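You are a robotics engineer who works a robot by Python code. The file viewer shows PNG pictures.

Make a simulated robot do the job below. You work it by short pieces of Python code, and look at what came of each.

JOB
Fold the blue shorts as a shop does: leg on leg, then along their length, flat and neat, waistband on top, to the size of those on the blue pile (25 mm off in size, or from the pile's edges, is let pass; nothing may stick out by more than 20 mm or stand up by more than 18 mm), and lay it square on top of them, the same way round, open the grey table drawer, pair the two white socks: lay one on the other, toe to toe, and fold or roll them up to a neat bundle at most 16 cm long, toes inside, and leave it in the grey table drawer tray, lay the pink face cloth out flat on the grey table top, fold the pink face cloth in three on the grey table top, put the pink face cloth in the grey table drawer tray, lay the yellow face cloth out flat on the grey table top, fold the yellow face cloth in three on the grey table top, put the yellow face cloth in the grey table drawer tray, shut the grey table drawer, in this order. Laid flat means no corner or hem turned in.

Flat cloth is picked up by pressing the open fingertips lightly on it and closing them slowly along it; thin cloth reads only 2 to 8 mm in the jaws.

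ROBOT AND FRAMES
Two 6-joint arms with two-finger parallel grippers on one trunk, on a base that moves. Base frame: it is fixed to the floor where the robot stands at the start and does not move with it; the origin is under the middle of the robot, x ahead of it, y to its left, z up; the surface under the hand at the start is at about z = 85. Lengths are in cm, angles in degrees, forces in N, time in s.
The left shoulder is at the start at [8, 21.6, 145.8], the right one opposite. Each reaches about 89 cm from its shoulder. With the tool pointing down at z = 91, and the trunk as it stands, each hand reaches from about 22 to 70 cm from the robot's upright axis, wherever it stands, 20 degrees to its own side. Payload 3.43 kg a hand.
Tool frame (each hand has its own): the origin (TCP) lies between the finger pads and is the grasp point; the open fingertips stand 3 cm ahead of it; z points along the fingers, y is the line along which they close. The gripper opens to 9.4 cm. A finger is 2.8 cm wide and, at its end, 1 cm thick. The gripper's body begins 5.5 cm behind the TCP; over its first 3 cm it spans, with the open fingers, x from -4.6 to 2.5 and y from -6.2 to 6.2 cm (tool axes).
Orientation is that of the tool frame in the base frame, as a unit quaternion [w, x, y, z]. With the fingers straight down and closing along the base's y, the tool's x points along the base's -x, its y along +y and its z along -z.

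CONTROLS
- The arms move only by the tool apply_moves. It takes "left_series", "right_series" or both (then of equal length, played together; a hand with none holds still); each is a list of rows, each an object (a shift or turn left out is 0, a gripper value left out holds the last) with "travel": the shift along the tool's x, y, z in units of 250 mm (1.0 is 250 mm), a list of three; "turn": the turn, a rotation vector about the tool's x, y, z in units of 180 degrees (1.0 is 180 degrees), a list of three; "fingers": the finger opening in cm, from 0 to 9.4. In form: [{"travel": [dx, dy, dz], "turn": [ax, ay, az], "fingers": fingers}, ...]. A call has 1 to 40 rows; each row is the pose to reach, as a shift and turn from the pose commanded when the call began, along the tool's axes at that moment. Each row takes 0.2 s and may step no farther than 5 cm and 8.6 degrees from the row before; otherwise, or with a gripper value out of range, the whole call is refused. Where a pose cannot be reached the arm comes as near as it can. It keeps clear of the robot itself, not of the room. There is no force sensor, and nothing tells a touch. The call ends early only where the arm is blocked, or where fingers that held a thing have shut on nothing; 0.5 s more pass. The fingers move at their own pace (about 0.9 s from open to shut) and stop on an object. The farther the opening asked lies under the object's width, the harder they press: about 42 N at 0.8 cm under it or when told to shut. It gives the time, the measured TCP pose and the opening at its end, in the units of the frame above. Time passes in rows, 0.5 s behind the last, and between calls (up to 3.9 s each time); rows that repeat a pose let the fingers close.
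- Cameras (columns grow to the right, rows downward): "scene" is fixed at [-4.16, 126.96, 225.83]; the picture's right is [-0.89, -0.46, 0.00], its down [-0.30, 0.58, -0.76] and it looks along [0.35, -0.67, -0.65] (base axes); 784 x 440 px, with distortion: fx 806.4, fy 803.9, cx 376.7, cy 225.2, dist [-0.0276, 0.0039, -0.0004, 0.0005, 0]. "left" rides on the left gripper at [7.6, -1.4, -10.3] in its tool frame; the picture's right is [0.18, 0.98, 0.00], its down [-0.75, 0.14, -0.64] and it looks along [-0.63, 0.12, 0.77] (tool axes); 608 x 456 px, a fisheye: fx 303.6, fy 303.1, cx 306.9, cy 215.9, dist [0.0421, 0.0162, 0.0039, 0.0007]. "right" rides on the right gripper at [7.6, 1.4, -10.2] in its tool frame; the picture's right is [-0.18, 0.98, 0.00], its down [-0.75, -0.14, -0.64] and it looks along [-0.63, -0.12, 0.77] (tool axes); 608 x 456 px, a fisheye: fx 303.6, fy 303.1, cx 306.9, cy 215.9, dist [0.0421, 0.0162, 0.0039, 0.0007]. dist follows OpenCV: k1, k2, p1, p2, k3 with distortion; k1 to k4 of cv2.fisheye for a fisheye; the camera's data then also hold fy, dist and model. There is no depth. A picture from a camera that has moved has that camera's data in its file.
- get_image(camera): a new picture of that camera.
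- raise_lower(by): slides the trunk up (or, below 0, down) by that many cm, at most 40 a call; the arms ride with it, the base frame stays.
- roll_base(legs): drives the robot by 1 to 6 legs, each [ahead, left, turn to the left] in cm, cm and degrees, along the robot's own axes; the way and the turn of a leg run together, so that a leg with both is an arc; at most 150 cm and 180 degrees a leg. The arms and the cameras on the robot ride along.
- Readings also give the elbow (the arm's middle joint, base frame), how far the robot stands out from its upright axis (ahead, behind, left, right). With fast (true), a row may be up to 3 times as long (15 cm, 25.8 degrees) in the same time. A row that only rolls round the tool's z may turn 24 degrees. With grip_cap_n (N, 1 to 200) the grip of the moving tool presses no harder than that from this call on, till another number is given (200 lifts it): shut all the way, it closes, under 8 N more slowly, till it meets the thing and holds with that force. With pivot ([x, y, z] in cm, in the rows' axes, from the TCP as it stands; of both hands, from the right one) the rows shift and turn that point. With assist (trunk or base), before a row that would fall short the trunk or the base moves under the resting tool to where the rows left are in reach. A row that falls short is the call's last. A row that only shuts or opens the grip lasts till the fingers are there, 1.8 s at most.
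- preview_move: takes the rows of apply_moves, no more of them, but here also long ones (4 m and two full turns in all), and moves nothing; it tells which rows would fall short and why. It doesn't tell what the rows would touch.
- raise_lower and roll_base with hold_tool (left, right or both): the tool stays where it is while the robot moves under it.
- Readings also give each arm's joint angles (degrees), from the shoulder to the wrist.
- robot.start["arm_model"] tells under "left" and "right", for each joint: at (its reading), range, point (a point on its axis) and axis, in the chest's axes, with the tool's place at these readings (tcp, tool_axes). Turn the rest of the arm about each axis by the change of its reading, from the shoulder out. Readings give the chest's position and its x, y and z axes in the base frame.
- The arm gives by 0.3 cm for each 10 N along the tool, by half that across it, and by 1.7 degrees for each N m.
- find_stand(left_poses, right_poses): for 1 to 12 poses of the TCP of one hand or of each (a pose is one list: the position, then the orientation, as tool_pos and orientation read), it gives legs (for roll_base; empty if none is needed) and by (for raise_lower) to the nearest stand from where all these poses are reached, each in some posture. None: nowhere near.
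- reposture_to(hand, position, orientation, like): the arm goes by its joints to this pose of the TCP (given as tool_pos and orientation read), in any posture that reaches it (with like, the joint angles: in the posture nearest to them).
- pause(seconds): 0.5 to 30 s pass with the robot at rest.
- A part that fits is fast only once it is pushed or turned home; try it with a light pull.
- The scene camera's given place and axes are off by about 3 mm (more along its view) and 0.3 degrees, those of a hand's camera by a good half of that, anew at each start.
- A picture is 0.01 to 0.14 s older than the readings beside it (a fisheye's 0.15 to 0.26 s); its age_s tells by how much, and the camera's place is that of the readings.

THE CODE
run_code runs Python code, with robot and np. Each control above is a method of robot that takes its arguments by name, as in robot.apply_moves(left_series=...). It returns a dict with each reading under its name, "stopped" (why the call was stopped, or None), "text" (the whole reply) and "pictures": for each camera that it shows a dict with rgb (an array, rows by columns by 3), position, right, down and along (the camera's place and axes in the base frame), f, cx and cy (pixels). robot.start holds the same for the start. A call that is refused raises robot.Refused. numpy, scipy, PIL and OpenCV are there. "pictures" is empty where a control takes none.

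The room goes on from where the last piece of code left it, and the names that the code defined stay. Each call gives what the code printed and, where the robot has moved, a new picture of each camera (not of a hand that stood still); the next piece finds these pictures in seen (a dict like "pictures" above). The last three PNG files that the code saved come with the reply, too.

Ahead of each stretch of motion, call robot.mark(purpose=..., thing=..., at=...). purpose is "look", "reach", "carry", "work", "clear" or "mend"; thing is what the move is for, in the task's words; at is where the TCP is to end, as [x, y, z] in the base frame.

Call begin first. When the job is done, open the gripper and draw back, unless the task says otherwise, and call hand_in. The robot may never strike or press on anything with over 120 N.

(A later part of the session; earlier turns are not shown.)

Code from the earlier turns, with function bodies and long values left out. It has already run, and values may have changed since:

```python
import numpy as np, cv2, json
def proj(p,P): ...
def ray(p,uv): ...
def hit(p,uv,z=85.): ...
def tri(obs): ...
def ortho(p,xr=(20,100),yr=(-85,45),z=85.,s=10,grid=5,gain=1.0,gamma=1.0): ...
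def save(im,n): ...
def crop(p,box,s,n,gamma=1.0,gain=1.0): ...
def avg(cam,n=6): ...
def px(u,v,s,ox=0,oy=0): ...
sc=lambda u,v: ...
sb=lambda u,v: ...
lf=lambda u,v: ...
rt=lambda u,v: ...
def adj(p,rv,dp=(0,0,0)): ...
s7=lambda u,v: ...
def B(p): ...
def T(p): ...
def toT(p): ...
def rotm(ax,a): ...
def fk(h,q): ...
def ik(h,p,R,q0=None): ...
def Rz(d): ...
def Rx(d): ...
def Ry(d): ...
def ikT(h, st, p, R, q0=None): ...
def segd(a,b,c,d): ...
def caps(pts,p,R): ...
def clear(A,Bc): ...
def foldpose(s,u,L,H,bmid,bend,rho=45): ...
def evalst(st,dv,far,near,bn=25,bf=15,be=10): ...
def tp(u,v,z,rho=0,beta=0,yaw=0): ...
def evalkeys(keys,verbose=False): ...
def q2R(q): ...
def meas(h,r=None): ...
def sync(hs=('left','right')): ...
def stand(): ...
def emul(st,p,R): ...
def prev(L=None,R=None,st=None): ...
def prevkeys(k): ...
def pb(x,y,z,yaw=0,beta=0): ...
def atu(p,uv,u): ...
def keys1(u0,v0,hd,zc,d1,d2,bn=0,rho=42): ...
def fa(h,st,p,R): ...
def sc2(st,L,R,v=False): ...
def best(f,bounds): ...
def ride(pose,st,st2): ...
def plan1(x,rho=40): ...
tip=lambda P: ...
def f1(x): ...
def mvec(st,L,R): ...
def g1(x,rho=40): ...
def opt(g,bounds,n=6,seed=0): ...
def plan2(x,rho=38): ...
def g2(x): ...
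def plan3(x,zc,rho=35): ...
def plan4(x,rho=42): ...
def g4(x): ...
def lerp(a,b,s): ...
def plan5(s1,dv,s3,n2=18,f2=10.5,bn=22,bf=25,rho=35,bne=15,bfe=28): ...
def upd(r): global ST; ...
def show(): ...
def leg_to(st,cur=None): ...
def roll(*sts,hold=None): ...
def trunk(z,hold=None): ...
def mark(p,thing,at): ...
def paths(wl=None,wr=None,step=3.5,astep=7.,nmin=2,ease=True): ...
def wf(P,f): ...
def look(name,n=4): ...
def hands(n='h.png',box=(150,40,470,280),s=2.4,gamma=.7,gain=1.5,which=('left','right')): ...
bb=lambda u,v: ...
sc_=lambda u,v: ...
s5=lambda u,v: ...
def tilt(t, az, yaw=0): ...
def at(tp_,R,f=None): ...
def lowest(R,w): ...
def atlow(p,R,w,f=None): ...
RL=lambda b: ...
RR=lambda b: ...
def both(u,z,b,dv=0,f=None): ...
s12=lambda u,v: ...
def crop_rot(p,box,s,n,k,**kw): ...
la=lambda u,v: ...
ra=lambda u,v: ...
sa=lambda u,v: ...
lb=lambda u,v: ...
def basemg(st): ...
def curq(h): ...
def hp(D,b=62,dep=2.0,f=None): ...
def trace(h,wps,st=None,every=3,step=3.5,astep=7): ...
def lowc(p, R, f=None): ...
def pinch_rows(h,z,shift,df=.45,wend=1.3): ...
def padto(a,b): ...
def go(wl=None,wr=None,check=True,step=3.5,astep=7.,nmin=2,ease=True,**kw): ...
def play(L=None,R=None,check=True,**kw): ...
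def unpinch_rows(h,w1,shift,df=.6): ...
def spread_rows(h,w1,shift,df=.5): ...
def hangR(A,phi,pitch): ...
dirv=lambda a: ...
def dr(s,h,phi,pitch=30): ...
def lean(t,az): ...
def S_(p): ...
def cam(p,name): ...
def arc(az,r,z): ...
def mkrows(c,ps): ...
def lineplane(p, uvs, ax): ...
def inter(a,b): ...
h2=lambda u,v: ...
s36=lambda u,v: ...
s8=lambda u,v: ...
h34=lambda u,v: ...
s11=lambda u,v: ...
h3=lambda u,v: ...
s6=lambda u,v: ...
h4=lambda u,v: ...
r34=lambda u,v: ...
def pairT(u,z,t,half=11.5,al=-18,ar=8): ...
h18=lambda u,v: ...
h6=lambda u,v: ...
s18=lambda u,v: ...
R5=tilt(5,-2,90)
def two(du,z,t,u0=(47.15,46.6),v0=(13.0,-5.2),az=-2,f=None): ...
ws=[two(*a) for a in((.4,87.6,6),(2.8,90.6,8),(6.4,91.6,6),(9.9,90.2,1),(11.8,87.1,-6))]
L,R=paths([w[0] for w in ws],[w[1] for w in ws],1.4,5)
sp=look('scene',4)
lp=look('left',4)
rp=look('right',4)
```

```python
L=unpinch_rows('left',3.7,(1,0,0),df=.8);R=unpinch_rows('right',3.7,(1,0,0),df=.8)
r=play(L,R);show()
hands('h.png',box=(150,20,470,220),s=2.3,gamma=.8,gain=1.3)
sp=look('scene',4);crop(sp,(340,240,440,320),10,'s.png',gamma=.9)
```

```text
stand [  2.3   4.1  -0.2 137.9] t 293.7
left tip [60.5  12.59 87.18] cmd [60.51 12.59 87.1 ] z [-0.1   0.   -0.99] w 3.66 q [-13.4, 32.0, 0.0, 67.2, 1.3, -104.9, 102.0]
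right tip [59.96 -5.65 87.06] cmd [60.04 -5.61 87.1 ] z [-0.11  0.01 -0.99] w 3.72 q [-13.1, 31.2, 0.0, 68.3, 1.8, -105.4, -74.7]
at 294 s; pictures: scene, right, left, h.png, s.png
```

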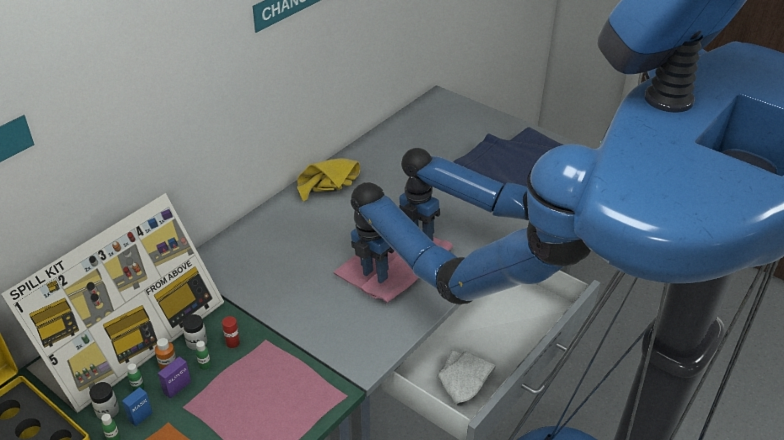

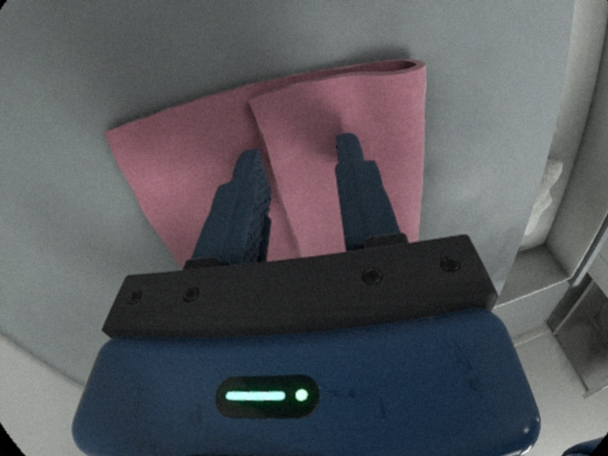

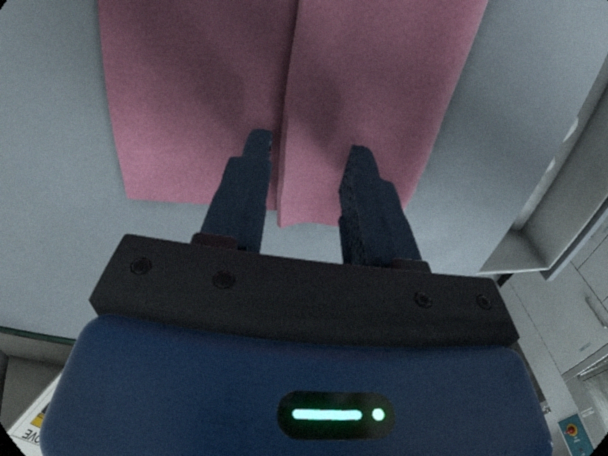

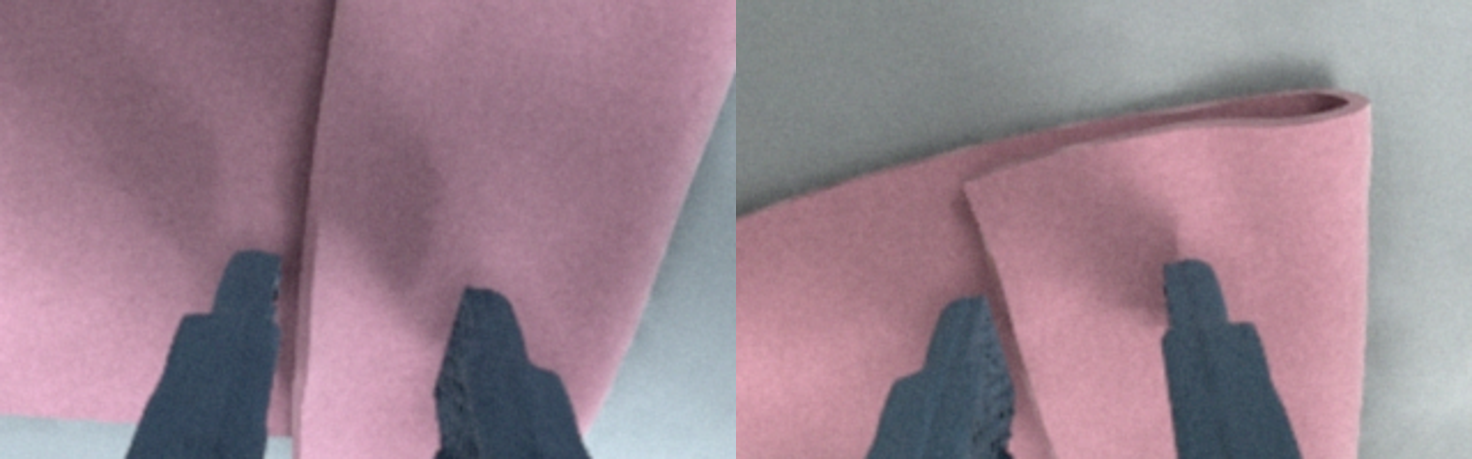

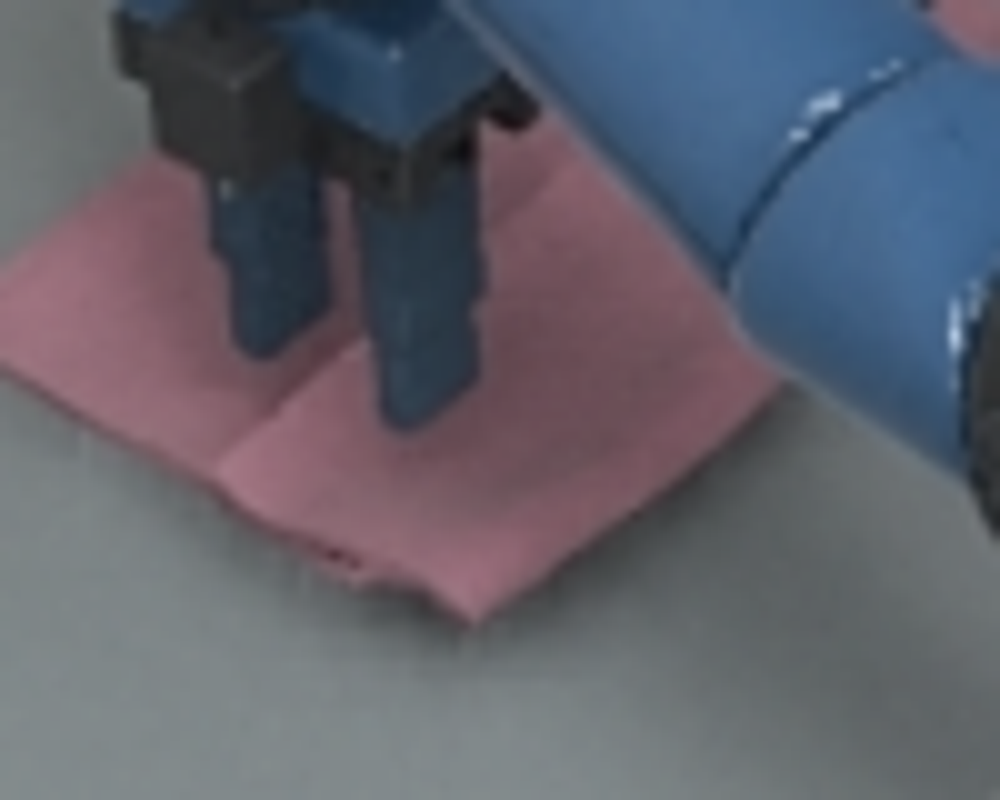

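```python
st=stand()[:3]+(132,)
gl,gr=at((70.1,12.4,85),tilt(-5,-2,90)),at((69.5,-5.8,85),tilt(-5,-2,90));sc2(st,gl[:2],gr[:2],v=True)
mark('reach','the pink face cloth',(69,12.4,91))
r=go([at((62,12.5,89.8),tilt(-1,-2,90)),at((69.3,12.4,94),tilt(4,-2,90),4.0)],[at((61.5,-5.7,89.8),tilt(-1,-2,90)),at((68.7,-5.8,94),tilt(4,-2,90),4.0)],step=2.2)
r=trunk(132);show()
lp=look('left',5);rp=look('right',5);sp=look('scene',5)
save(np.hstack([ortho(lp,(48,76),(4,22),85.45,28,2,gamma=.9,gain=1.3),ortho(rp,(48,76),(-14,4),85.45,28,2,gamma=.9,gain=1.3)]),'o.png')
save(ortho(sp,(46,78),(-16,22),85.6,24,2,gamma=.9),'s.png')
```

```text
{'reach': 2, 'yawin': 42, 'yawout': 119, 'el': 116, 'wr': 24, 'sh': 121} {'reach': 3, 'yawin': 43, 'yawout': 118, 'el': 109, 'wr': 21, 'sh': 118} base 4.2 clr 1.7
stand [  2.3   4.1  -0.2 132. ] t 296.8
left tip [69.35 12.43 88.22] cmd [69.35 12.43 88.22] z [ 0.07 -0.01 -1.  ] w 3.96 q [-12.3, 42.5, 0.0, 61.2, -0.7, -99.7, 100.5]
right tip [68.7  -5.82 88.12] cmd [68.7  -5.82 88.12] z [ 0.06  0.   -1.  ] w 4.0 q [-12.0, 41.5, 0.0, 62.8, -0.7, -100.7, -76.3]
at 297 s; pictures: scene, right, left, o.png, s.png
```

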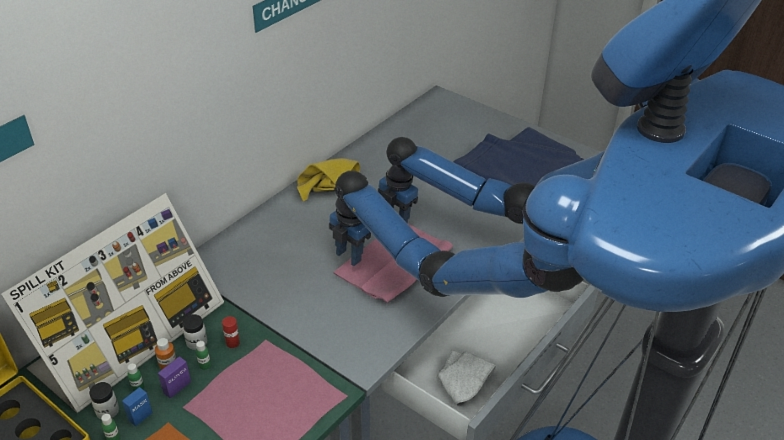

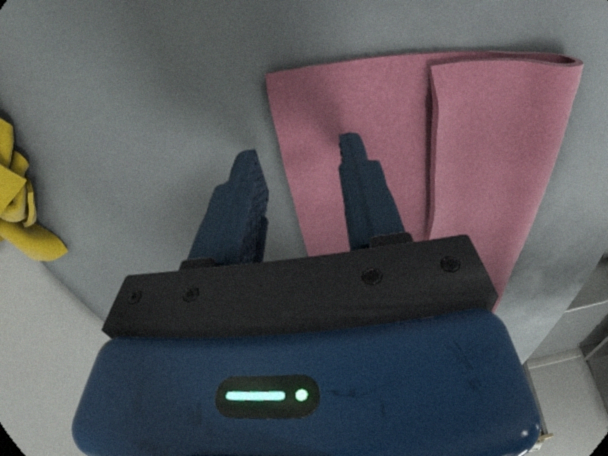

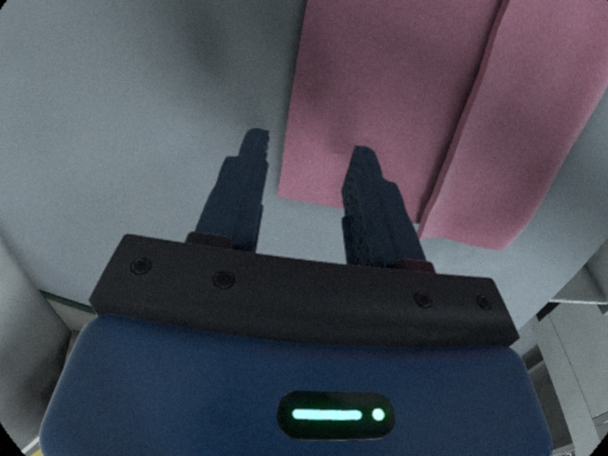

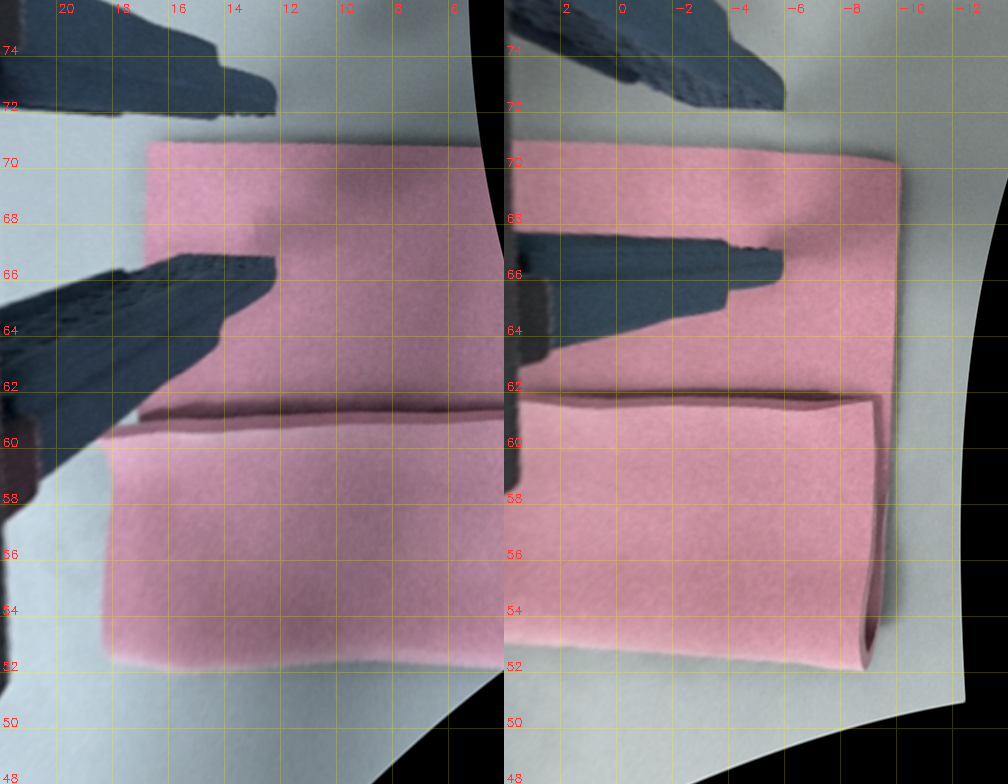

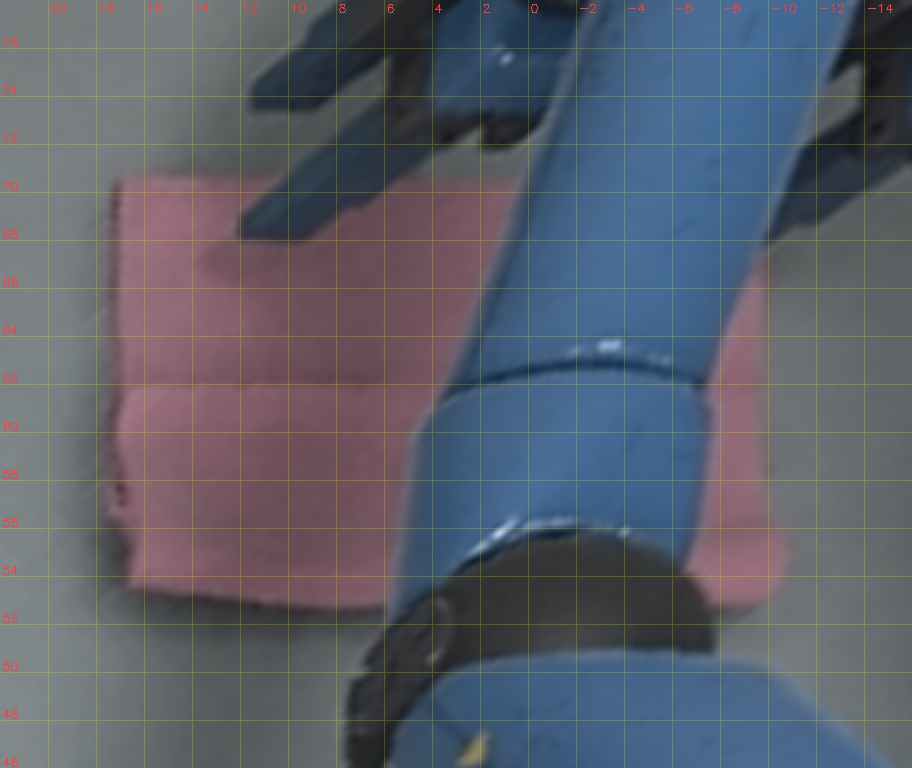

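```python
Rm=tilt(-5,-2,90)
r=go([at((69.8,12.4,86.3),Rm),at((69.8,12.4,85.0),Rm)],[at((69.2,-5.8,86.3),Rm),at((69.2,-5.8,85.0),Rm)],step=1.0,astep=4);show()
L=pinch_rows('left',None,(-.8,0,0),df=.4,wend=1.3);R=pinch_rows('right',None,(-.8,0,0),df=.4,wend=1.3)
r=play(L,R);show()
hands('h.png',box=(190,50,420,220),s=3,gamma=.8,gain=1.3)
ws=[two(*a,u0=(68.4,67.8),v0=(12.4,-5.8)) for a in((-.4,87.6,-3),(-2.8,90.7,3),(-6.4,91.8,10),(-10,90.5,15),(-11.9,87.7,17))]
L,R=paths([w[0] for w in ws],[w[1] for w in ws],1.4,5);print(len(L),prev(L,R))
```

```text
stand [  2.3   4.1  -0.2 132. ] t 298.1
left tip [69.78 12.37 85.29] cmd [69.8 12.4 85. ] z [-0.08  0.01 -1.  ] w 3.98 q [-11.8, 54.3, 0.0, 33.0, 0.6, -92.2, 100.1]
right tip [69.16 -5.85 85.26] cmd [69.2 -5.8 85. ] z [-0.08  0.   -1.  ] w 4.0 q [-11.3, 51.7, 0.0, 38.0, 0.9, -94.5, -76.9]
stand [  2.3   4.1  -0.2 132. ] t 300.3
left tip [68.46 12.37 85.29] cmd [68.4 12.4 85. ] z [-0.08  0.01 -1.  ] w 0.7 q [-12.0, 49.2, 0.0, 43.1, 0.6, -97.0, 100.5]
right tip [67.92 -5.79 85.28] cmd [67.8 -5.8 85. ] z [-0.07  0.   -1.  ] w 0.7 q [-11.5, 47.1, 0.0, 47.2, 1.0, -98.5, -76.5]
16 every row is in reach
at 300 s; pictures: scene, right, left, h.png
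```

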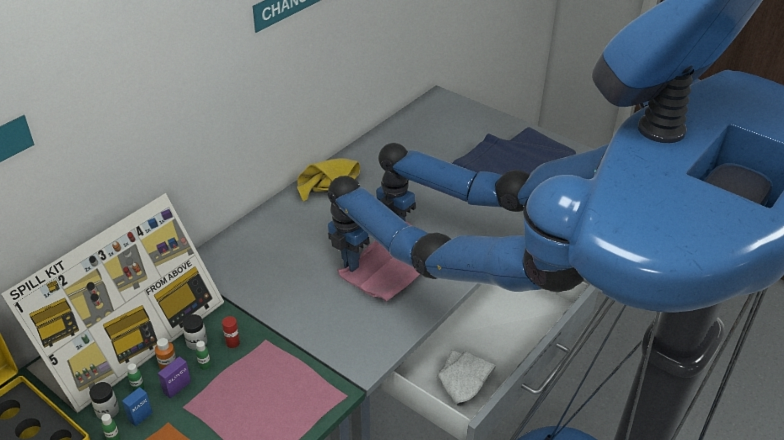

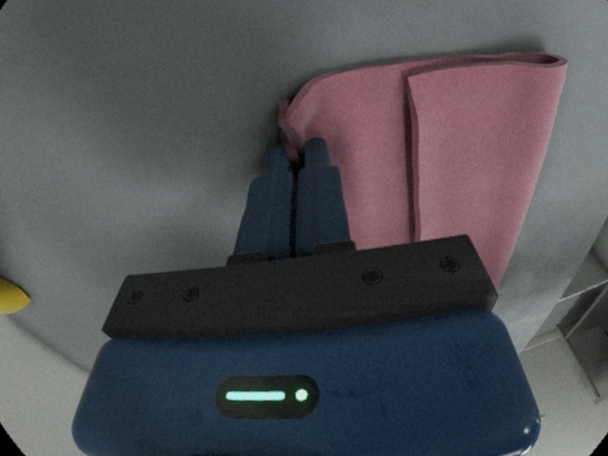

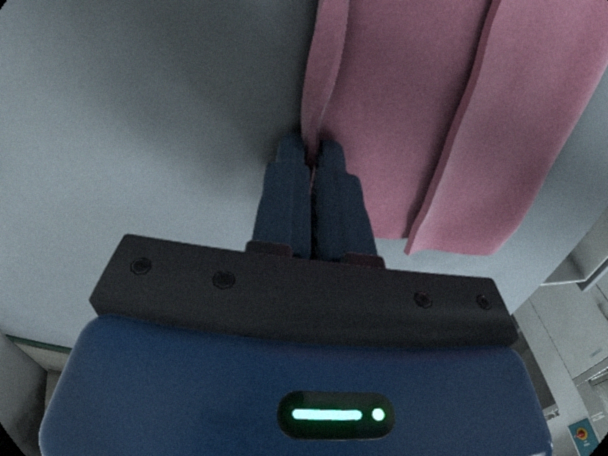

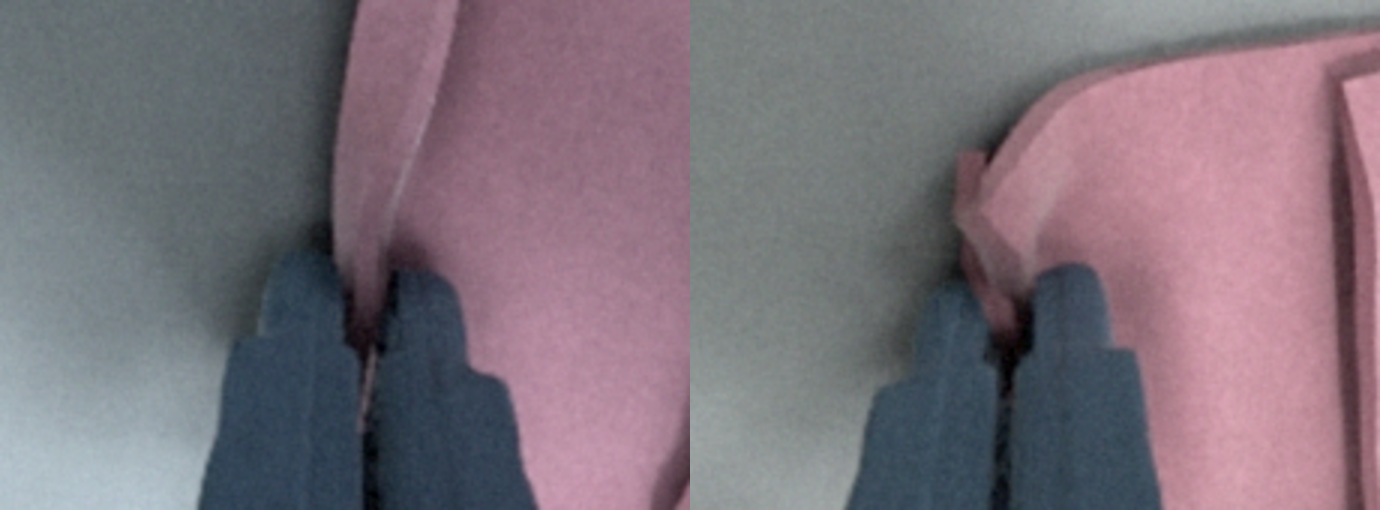

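```python
mark('work','the pink face cloth',(55.6,12.8,90.5))
r=play(L,R);show()
hands('h.png',box=(150,20,470,220),s=2.3,gamma=.8,gain=1.3)
lp=look('left',4);rp=look('right',4)
save(np.hstack([ortho(lp,(46,70),(4,22),86.3,28,2,gamma=.9,gain=1.3),ortho(rp,(46,70),(-14,4),86.0,28,2,gamma=.9,gain=1.3)]),'o.png')
sp=look('scene',4);crop(sp,(340,230,470,320),8,'s.png',gamma=.9)
```

```text
stand [  2.3   4.1  -0.2 132. ] t 304.0
left tip [56.45 12.77 87.61] cmd [56.51 12.82 87.7 ] z [ 0.29 -0.01 -0.96] w 0.4 q [-17.2, 13.4, 0.0, 106.4, -4.8, -103.5, 103.9]
right tip [55.86 -5.4  87.56] cmd [55.91 -5.38 87.7 ] z [ 0.29 -0.01 -0.96] w 0.36 q [-18.3, 12.8, 0.0, 107.0, -6.1, -103.7, -72.4]
at 304 s; pictures: scene, right, left, h.png, o.png, s.png
```

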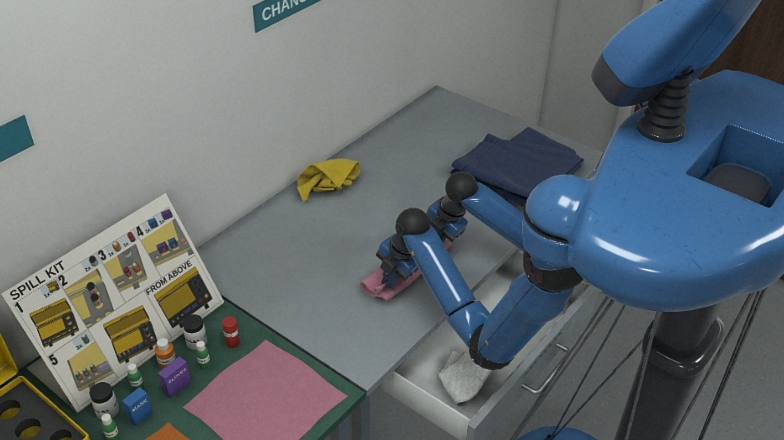

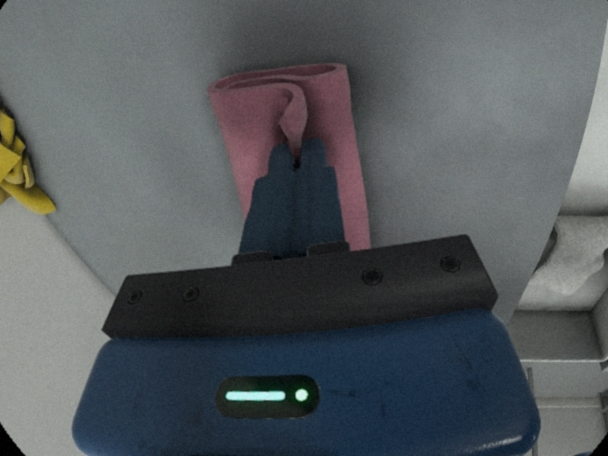

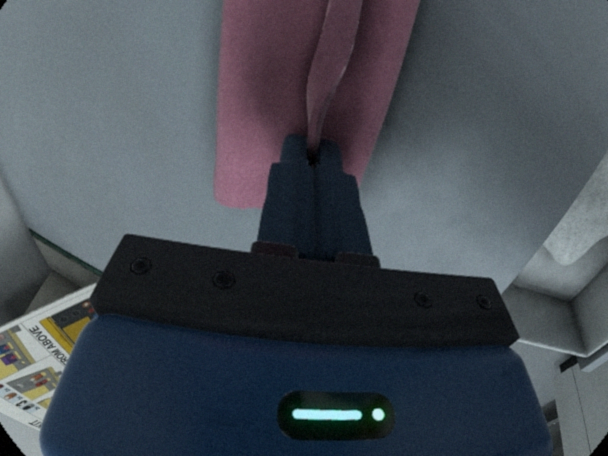

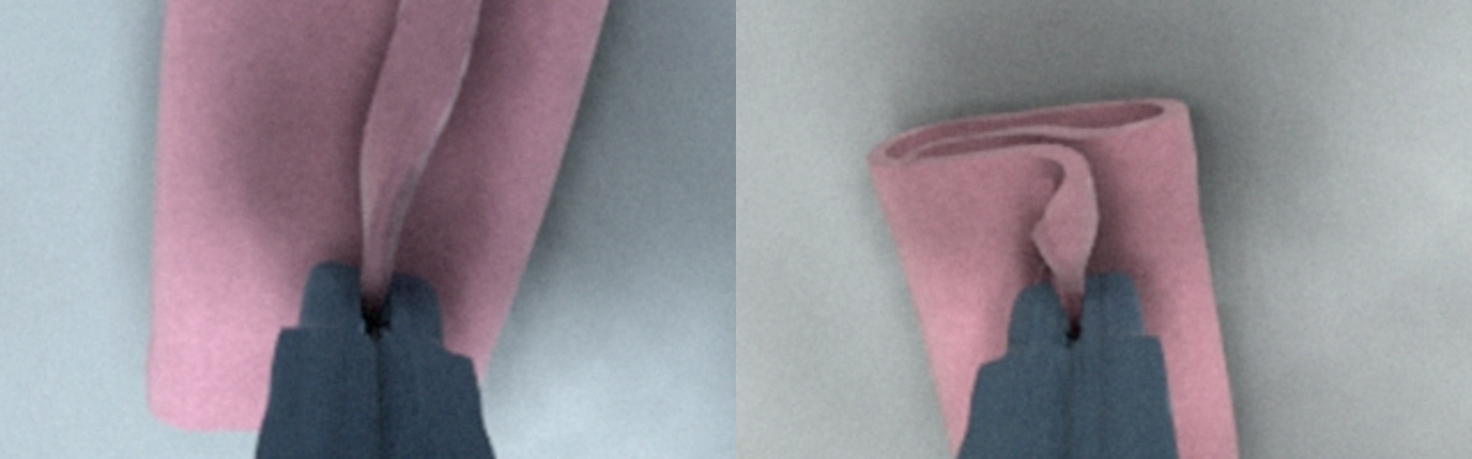

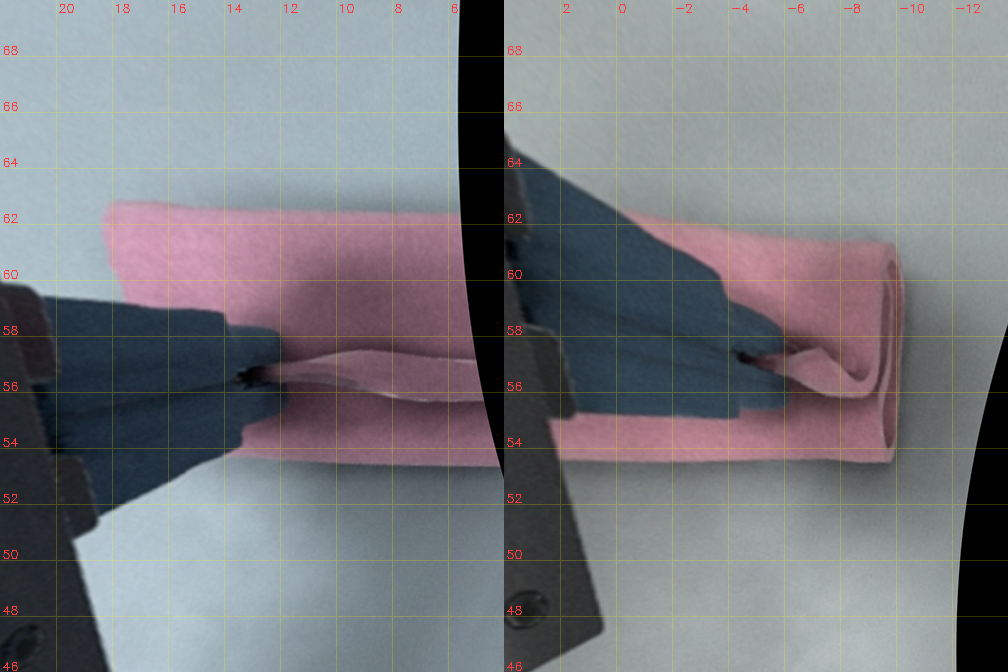

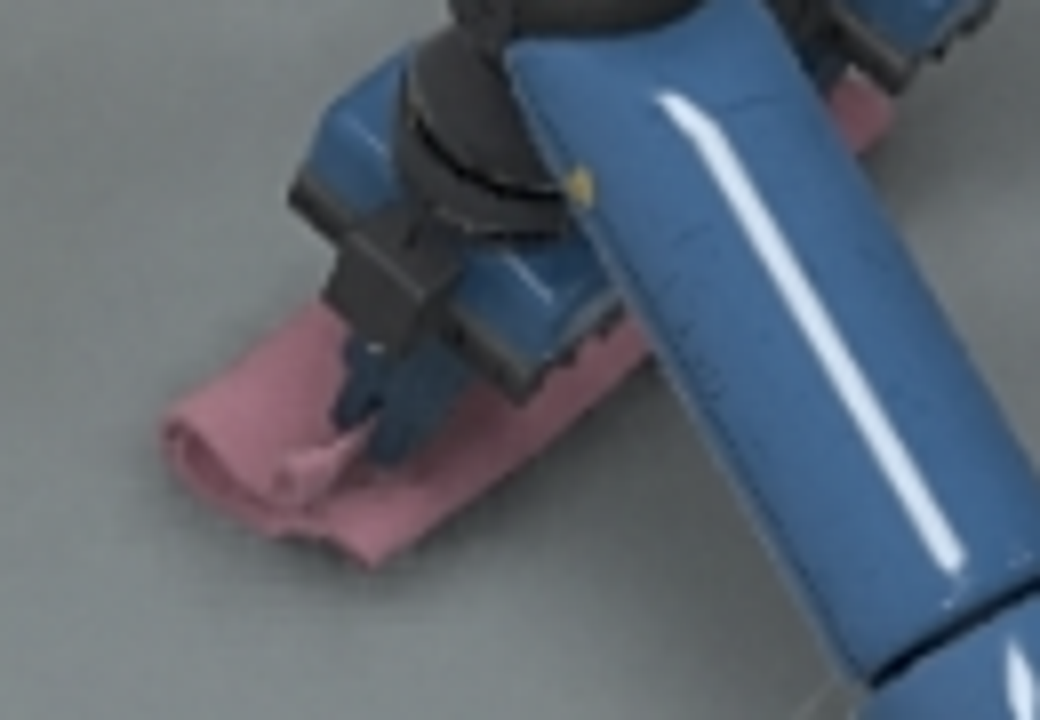

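```python
L=unpinch_rows('left',3.7,(-.96,0,.3),df=.8);R=unpinch_rows('right',3.7,(-.75,0,.3),df=.8)
mark('clear','the pink face cloth',(54,13,93))
r=play(L,R);show()
hands('h.png',box=(150,20,470,220),s=2.3,gamma=.8,gain=1.3)
sp=look('scene',4);crop(sp,(340,230,470,320),8,'s.png',gamma=.9)
```

```text
stand [  2.3   4.1  -0.2 132. ] t 305.5
left tip [54.86 12.78 88.13] cmd [54.92 12.82 88.2 ] z [ 0.29 -0.   -0.96] w 3.76 q [-18.0, 11.5, 0.0, 109.9, -5.3, -105.2, 104.3]
right tip [54.59 -5.41 88.06] cmd [54.65 -5.38 88.2 ] z [ 0.3  -0.01 -0.96] w 3.66 q [-18.7, 11.3, 0.0, 110.1, -6.0, -105.0, -72.0]
at 306 s; pictures: scene, right, left, h.png, s.png
```

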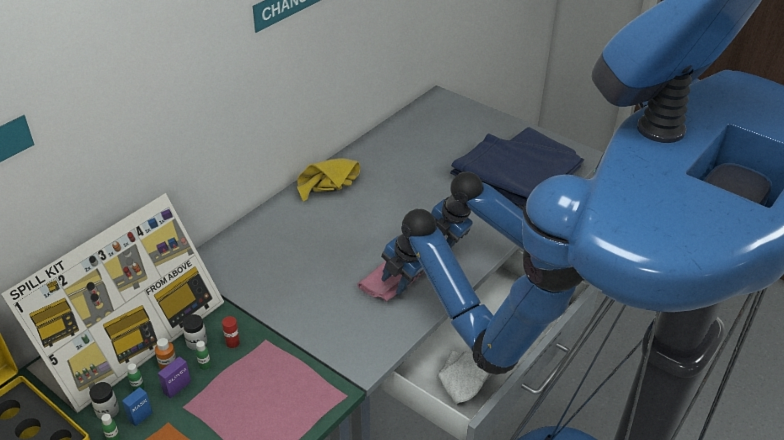

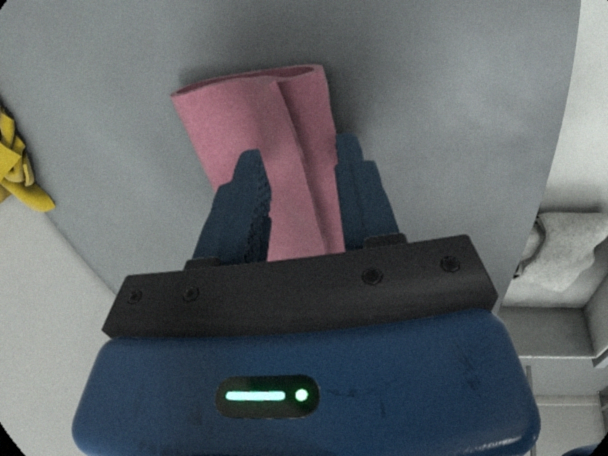

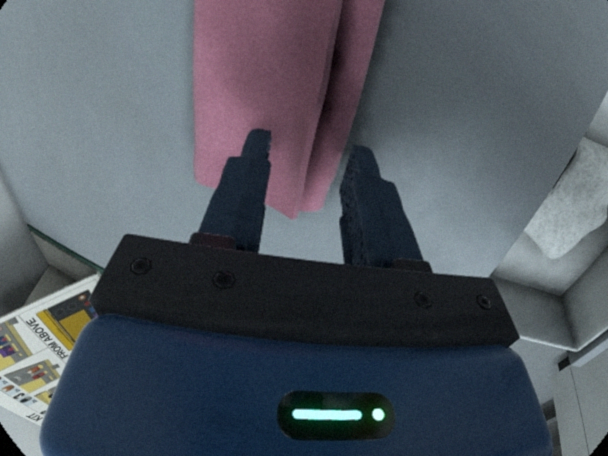

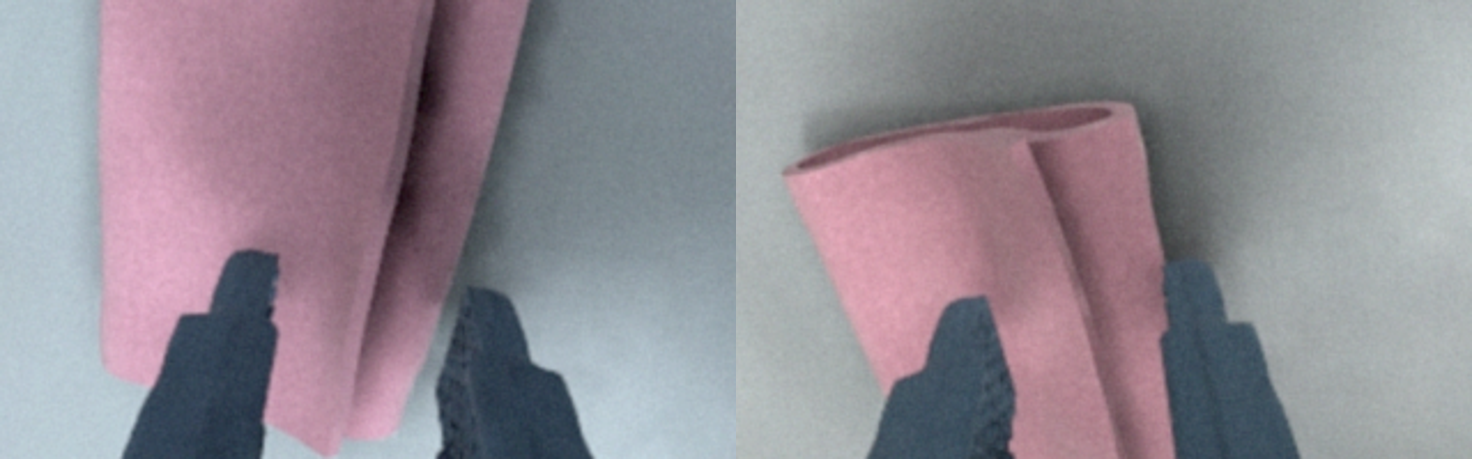

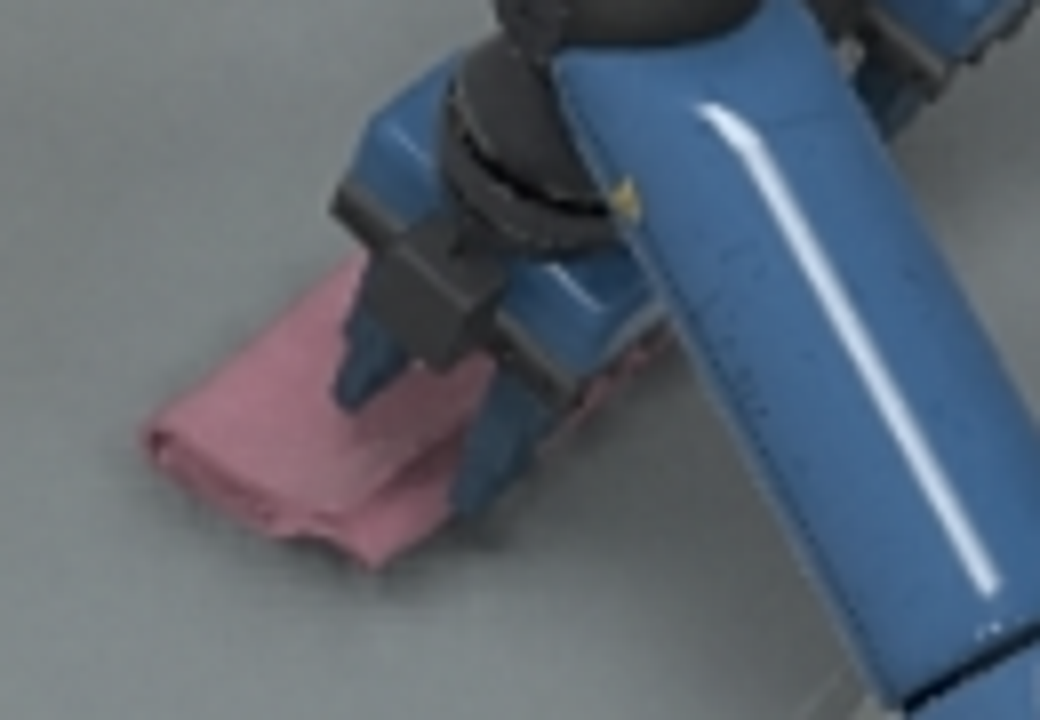

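```python
lp=look('left',6);rp=look('right',6);sp=look('scene',10)
save(np.hstack([ortho(lp,(48,68),(4,22),86.5,32,2,gamma=.9,gain=1.3),ortho(rp,(48,68),(-14,4),86.3,32,2,gamma=.9,gain=1.3)]),'o.png')
crop(sp,(350,265,410,310),18,'s.png',gamma=1.1,gain=1.4)
crop(rp,(160,50,340,130),7,'r.png',gamma=.9,gain=1.4)
```

```text
at 306 s; pictures: o.png, s.png, r.png
```

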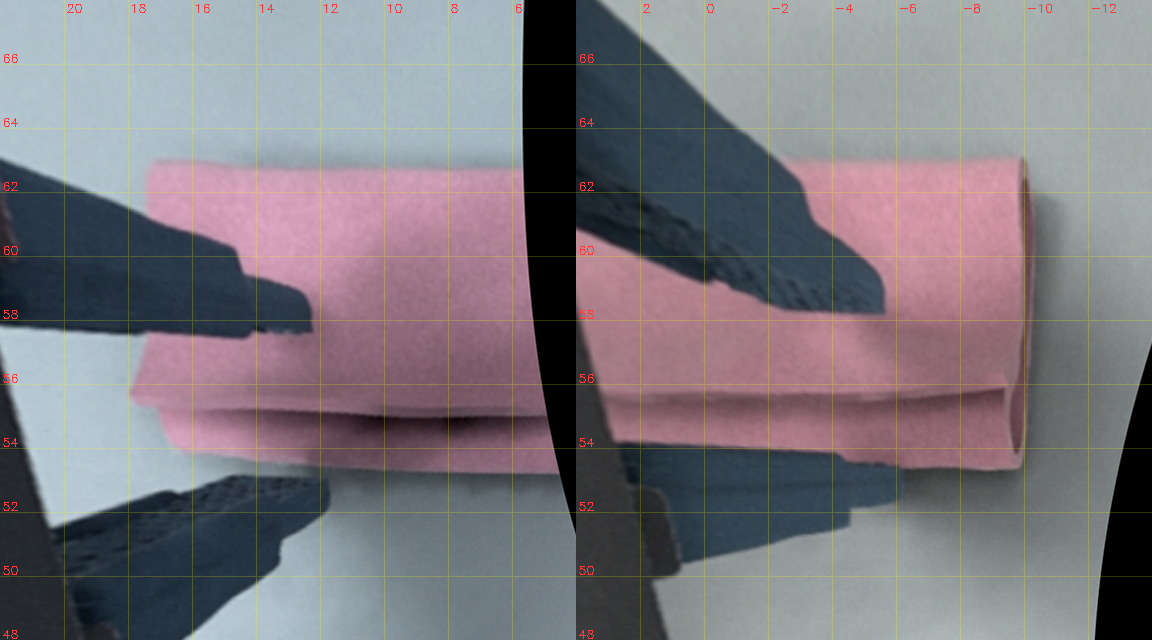

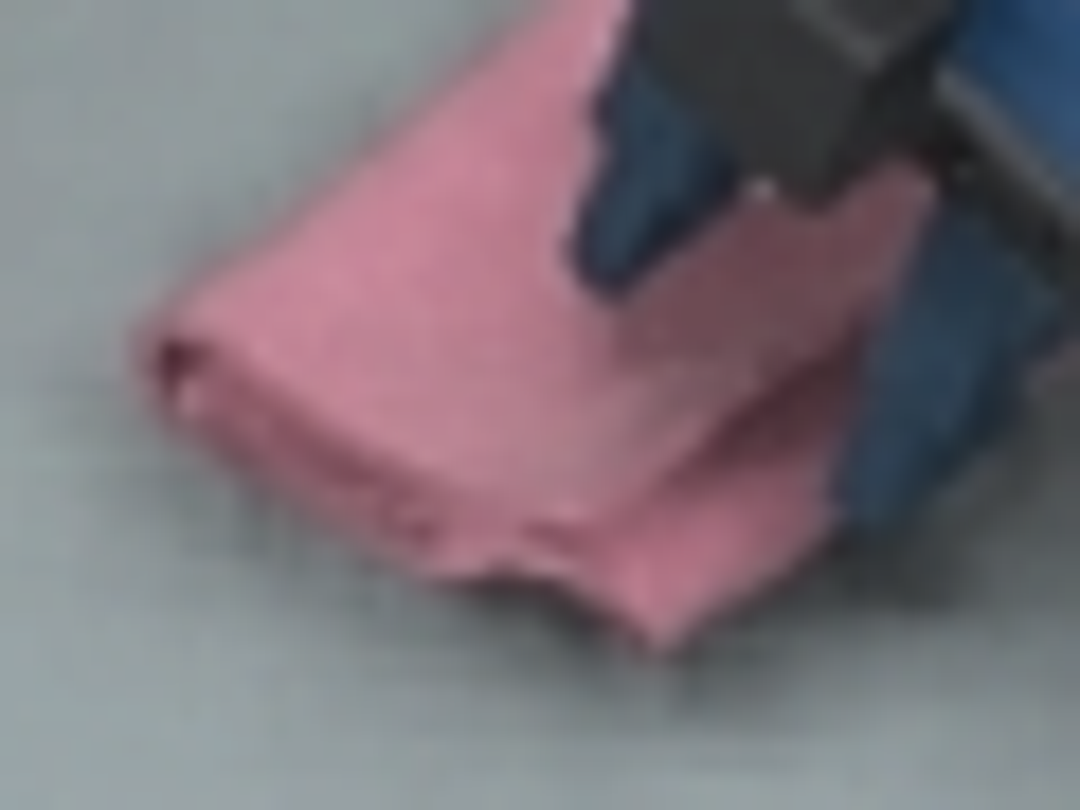

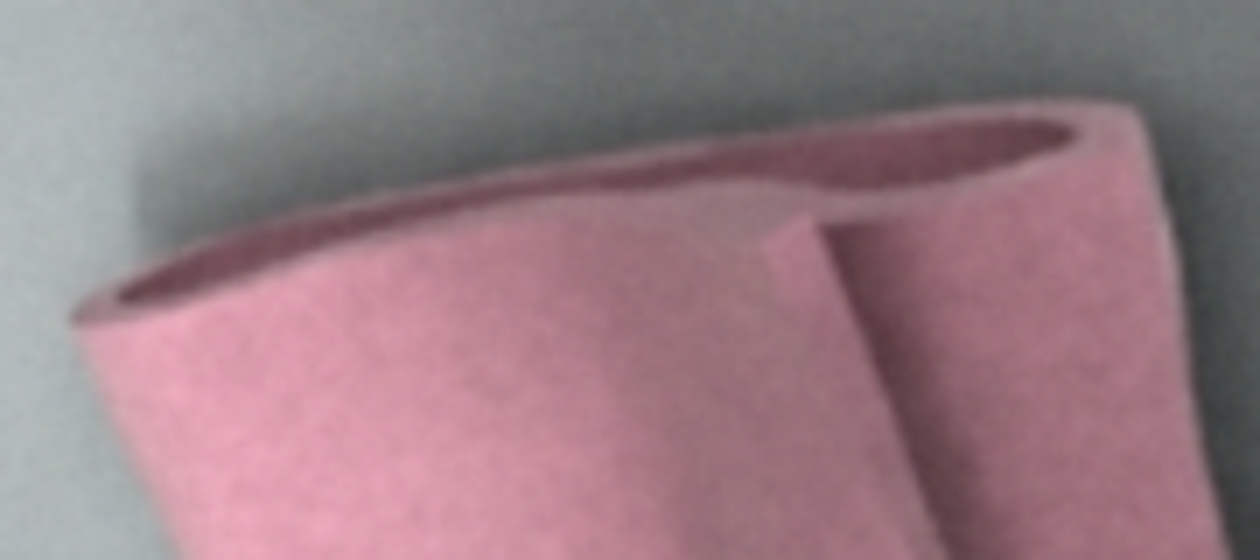

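```python
r=trunk(138);show()
sp=look('scene',10);lp=look('left',5);rp=look('right',5)
crop(sp,(345,230,465,310),9,'s.png',gamma=1.0,gain=1.2)
save(np.hstack([ortho(lp,(48,68),(0,22),86.5,26,2,gamma=.9,gain=1.3),ortho(rp,(48,68),(-14,8),86.3,26,2,gamma=.9,gain=1.3)]),'o.png')
for tz in(144,148,150):
    st=stand()[:3]+(tz,)
    for u_,dv,z_,t_ in((48,-5,95,0),(36,-10,94,0),(29.3,-11,88,0),(29.3,-11,74.5,-5),(29.3,-11,74.5,-12)):
        l_,r_=at((u_,12.4+dv,z_),tilt(t_,0,90)),at((u_,-5.4+dv,z_),tilt(t_,0,90))
        print(tz,u_,z_,t_,round(sc2(st,l_[:2],r_[:2]),1),prev([l_],[r_],st)[:150])
```

```text
stand [  2.3   4.1  -0.2 138.1] t 306.8
left tip [54.83 12.8  94.19] cmd [54.83 12.8  94.19] z [ 0.29 -0.   -0.96] w 3.76 q [-18.0, 11.5, 0.0, 109.9, -5.3, -105.1, 104.3]
right tip [54.56 -5.46 94.06] cmd [54.56 -5.46 94.06] z [ 0.29 -0.01 -0.96] w 3.66 q [-18.6, 11.2, 0.0, 110.0, -6.0, -104.9, -72.1]
144 48 95 0 0.1 every row is in reach
144 36 94 0 0.7 every row is in reach
144 29.3 88 0 2.2 every row is in reach
144 29.3 74.5 -5 2.6 every row is in reach
144 29.3 74.5 -12 2.6 every row is in reach
148 48 95 0 2.6 every row is in reach
148 36 94 0 2.6 every row is in reach
148 29.3 88 0 2.2 every row is in reach
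148 29.3 74.5 -5 2.6 every row is in reach
148 29.3 74.5 -12 2.6 every row is in reach
150 48 95 0 2.6 every row is in reach
150 36 94 0 2.6 every row is in reach
150 29.3 88 0 2.2 every row is in reach
150 29.3 74.5 -5 2.6 every row is in reach
150 29.3 74.5 -12 2.6 every row is in reach
at 307 s; pictures: scene, right, left, s.png, o.png
```

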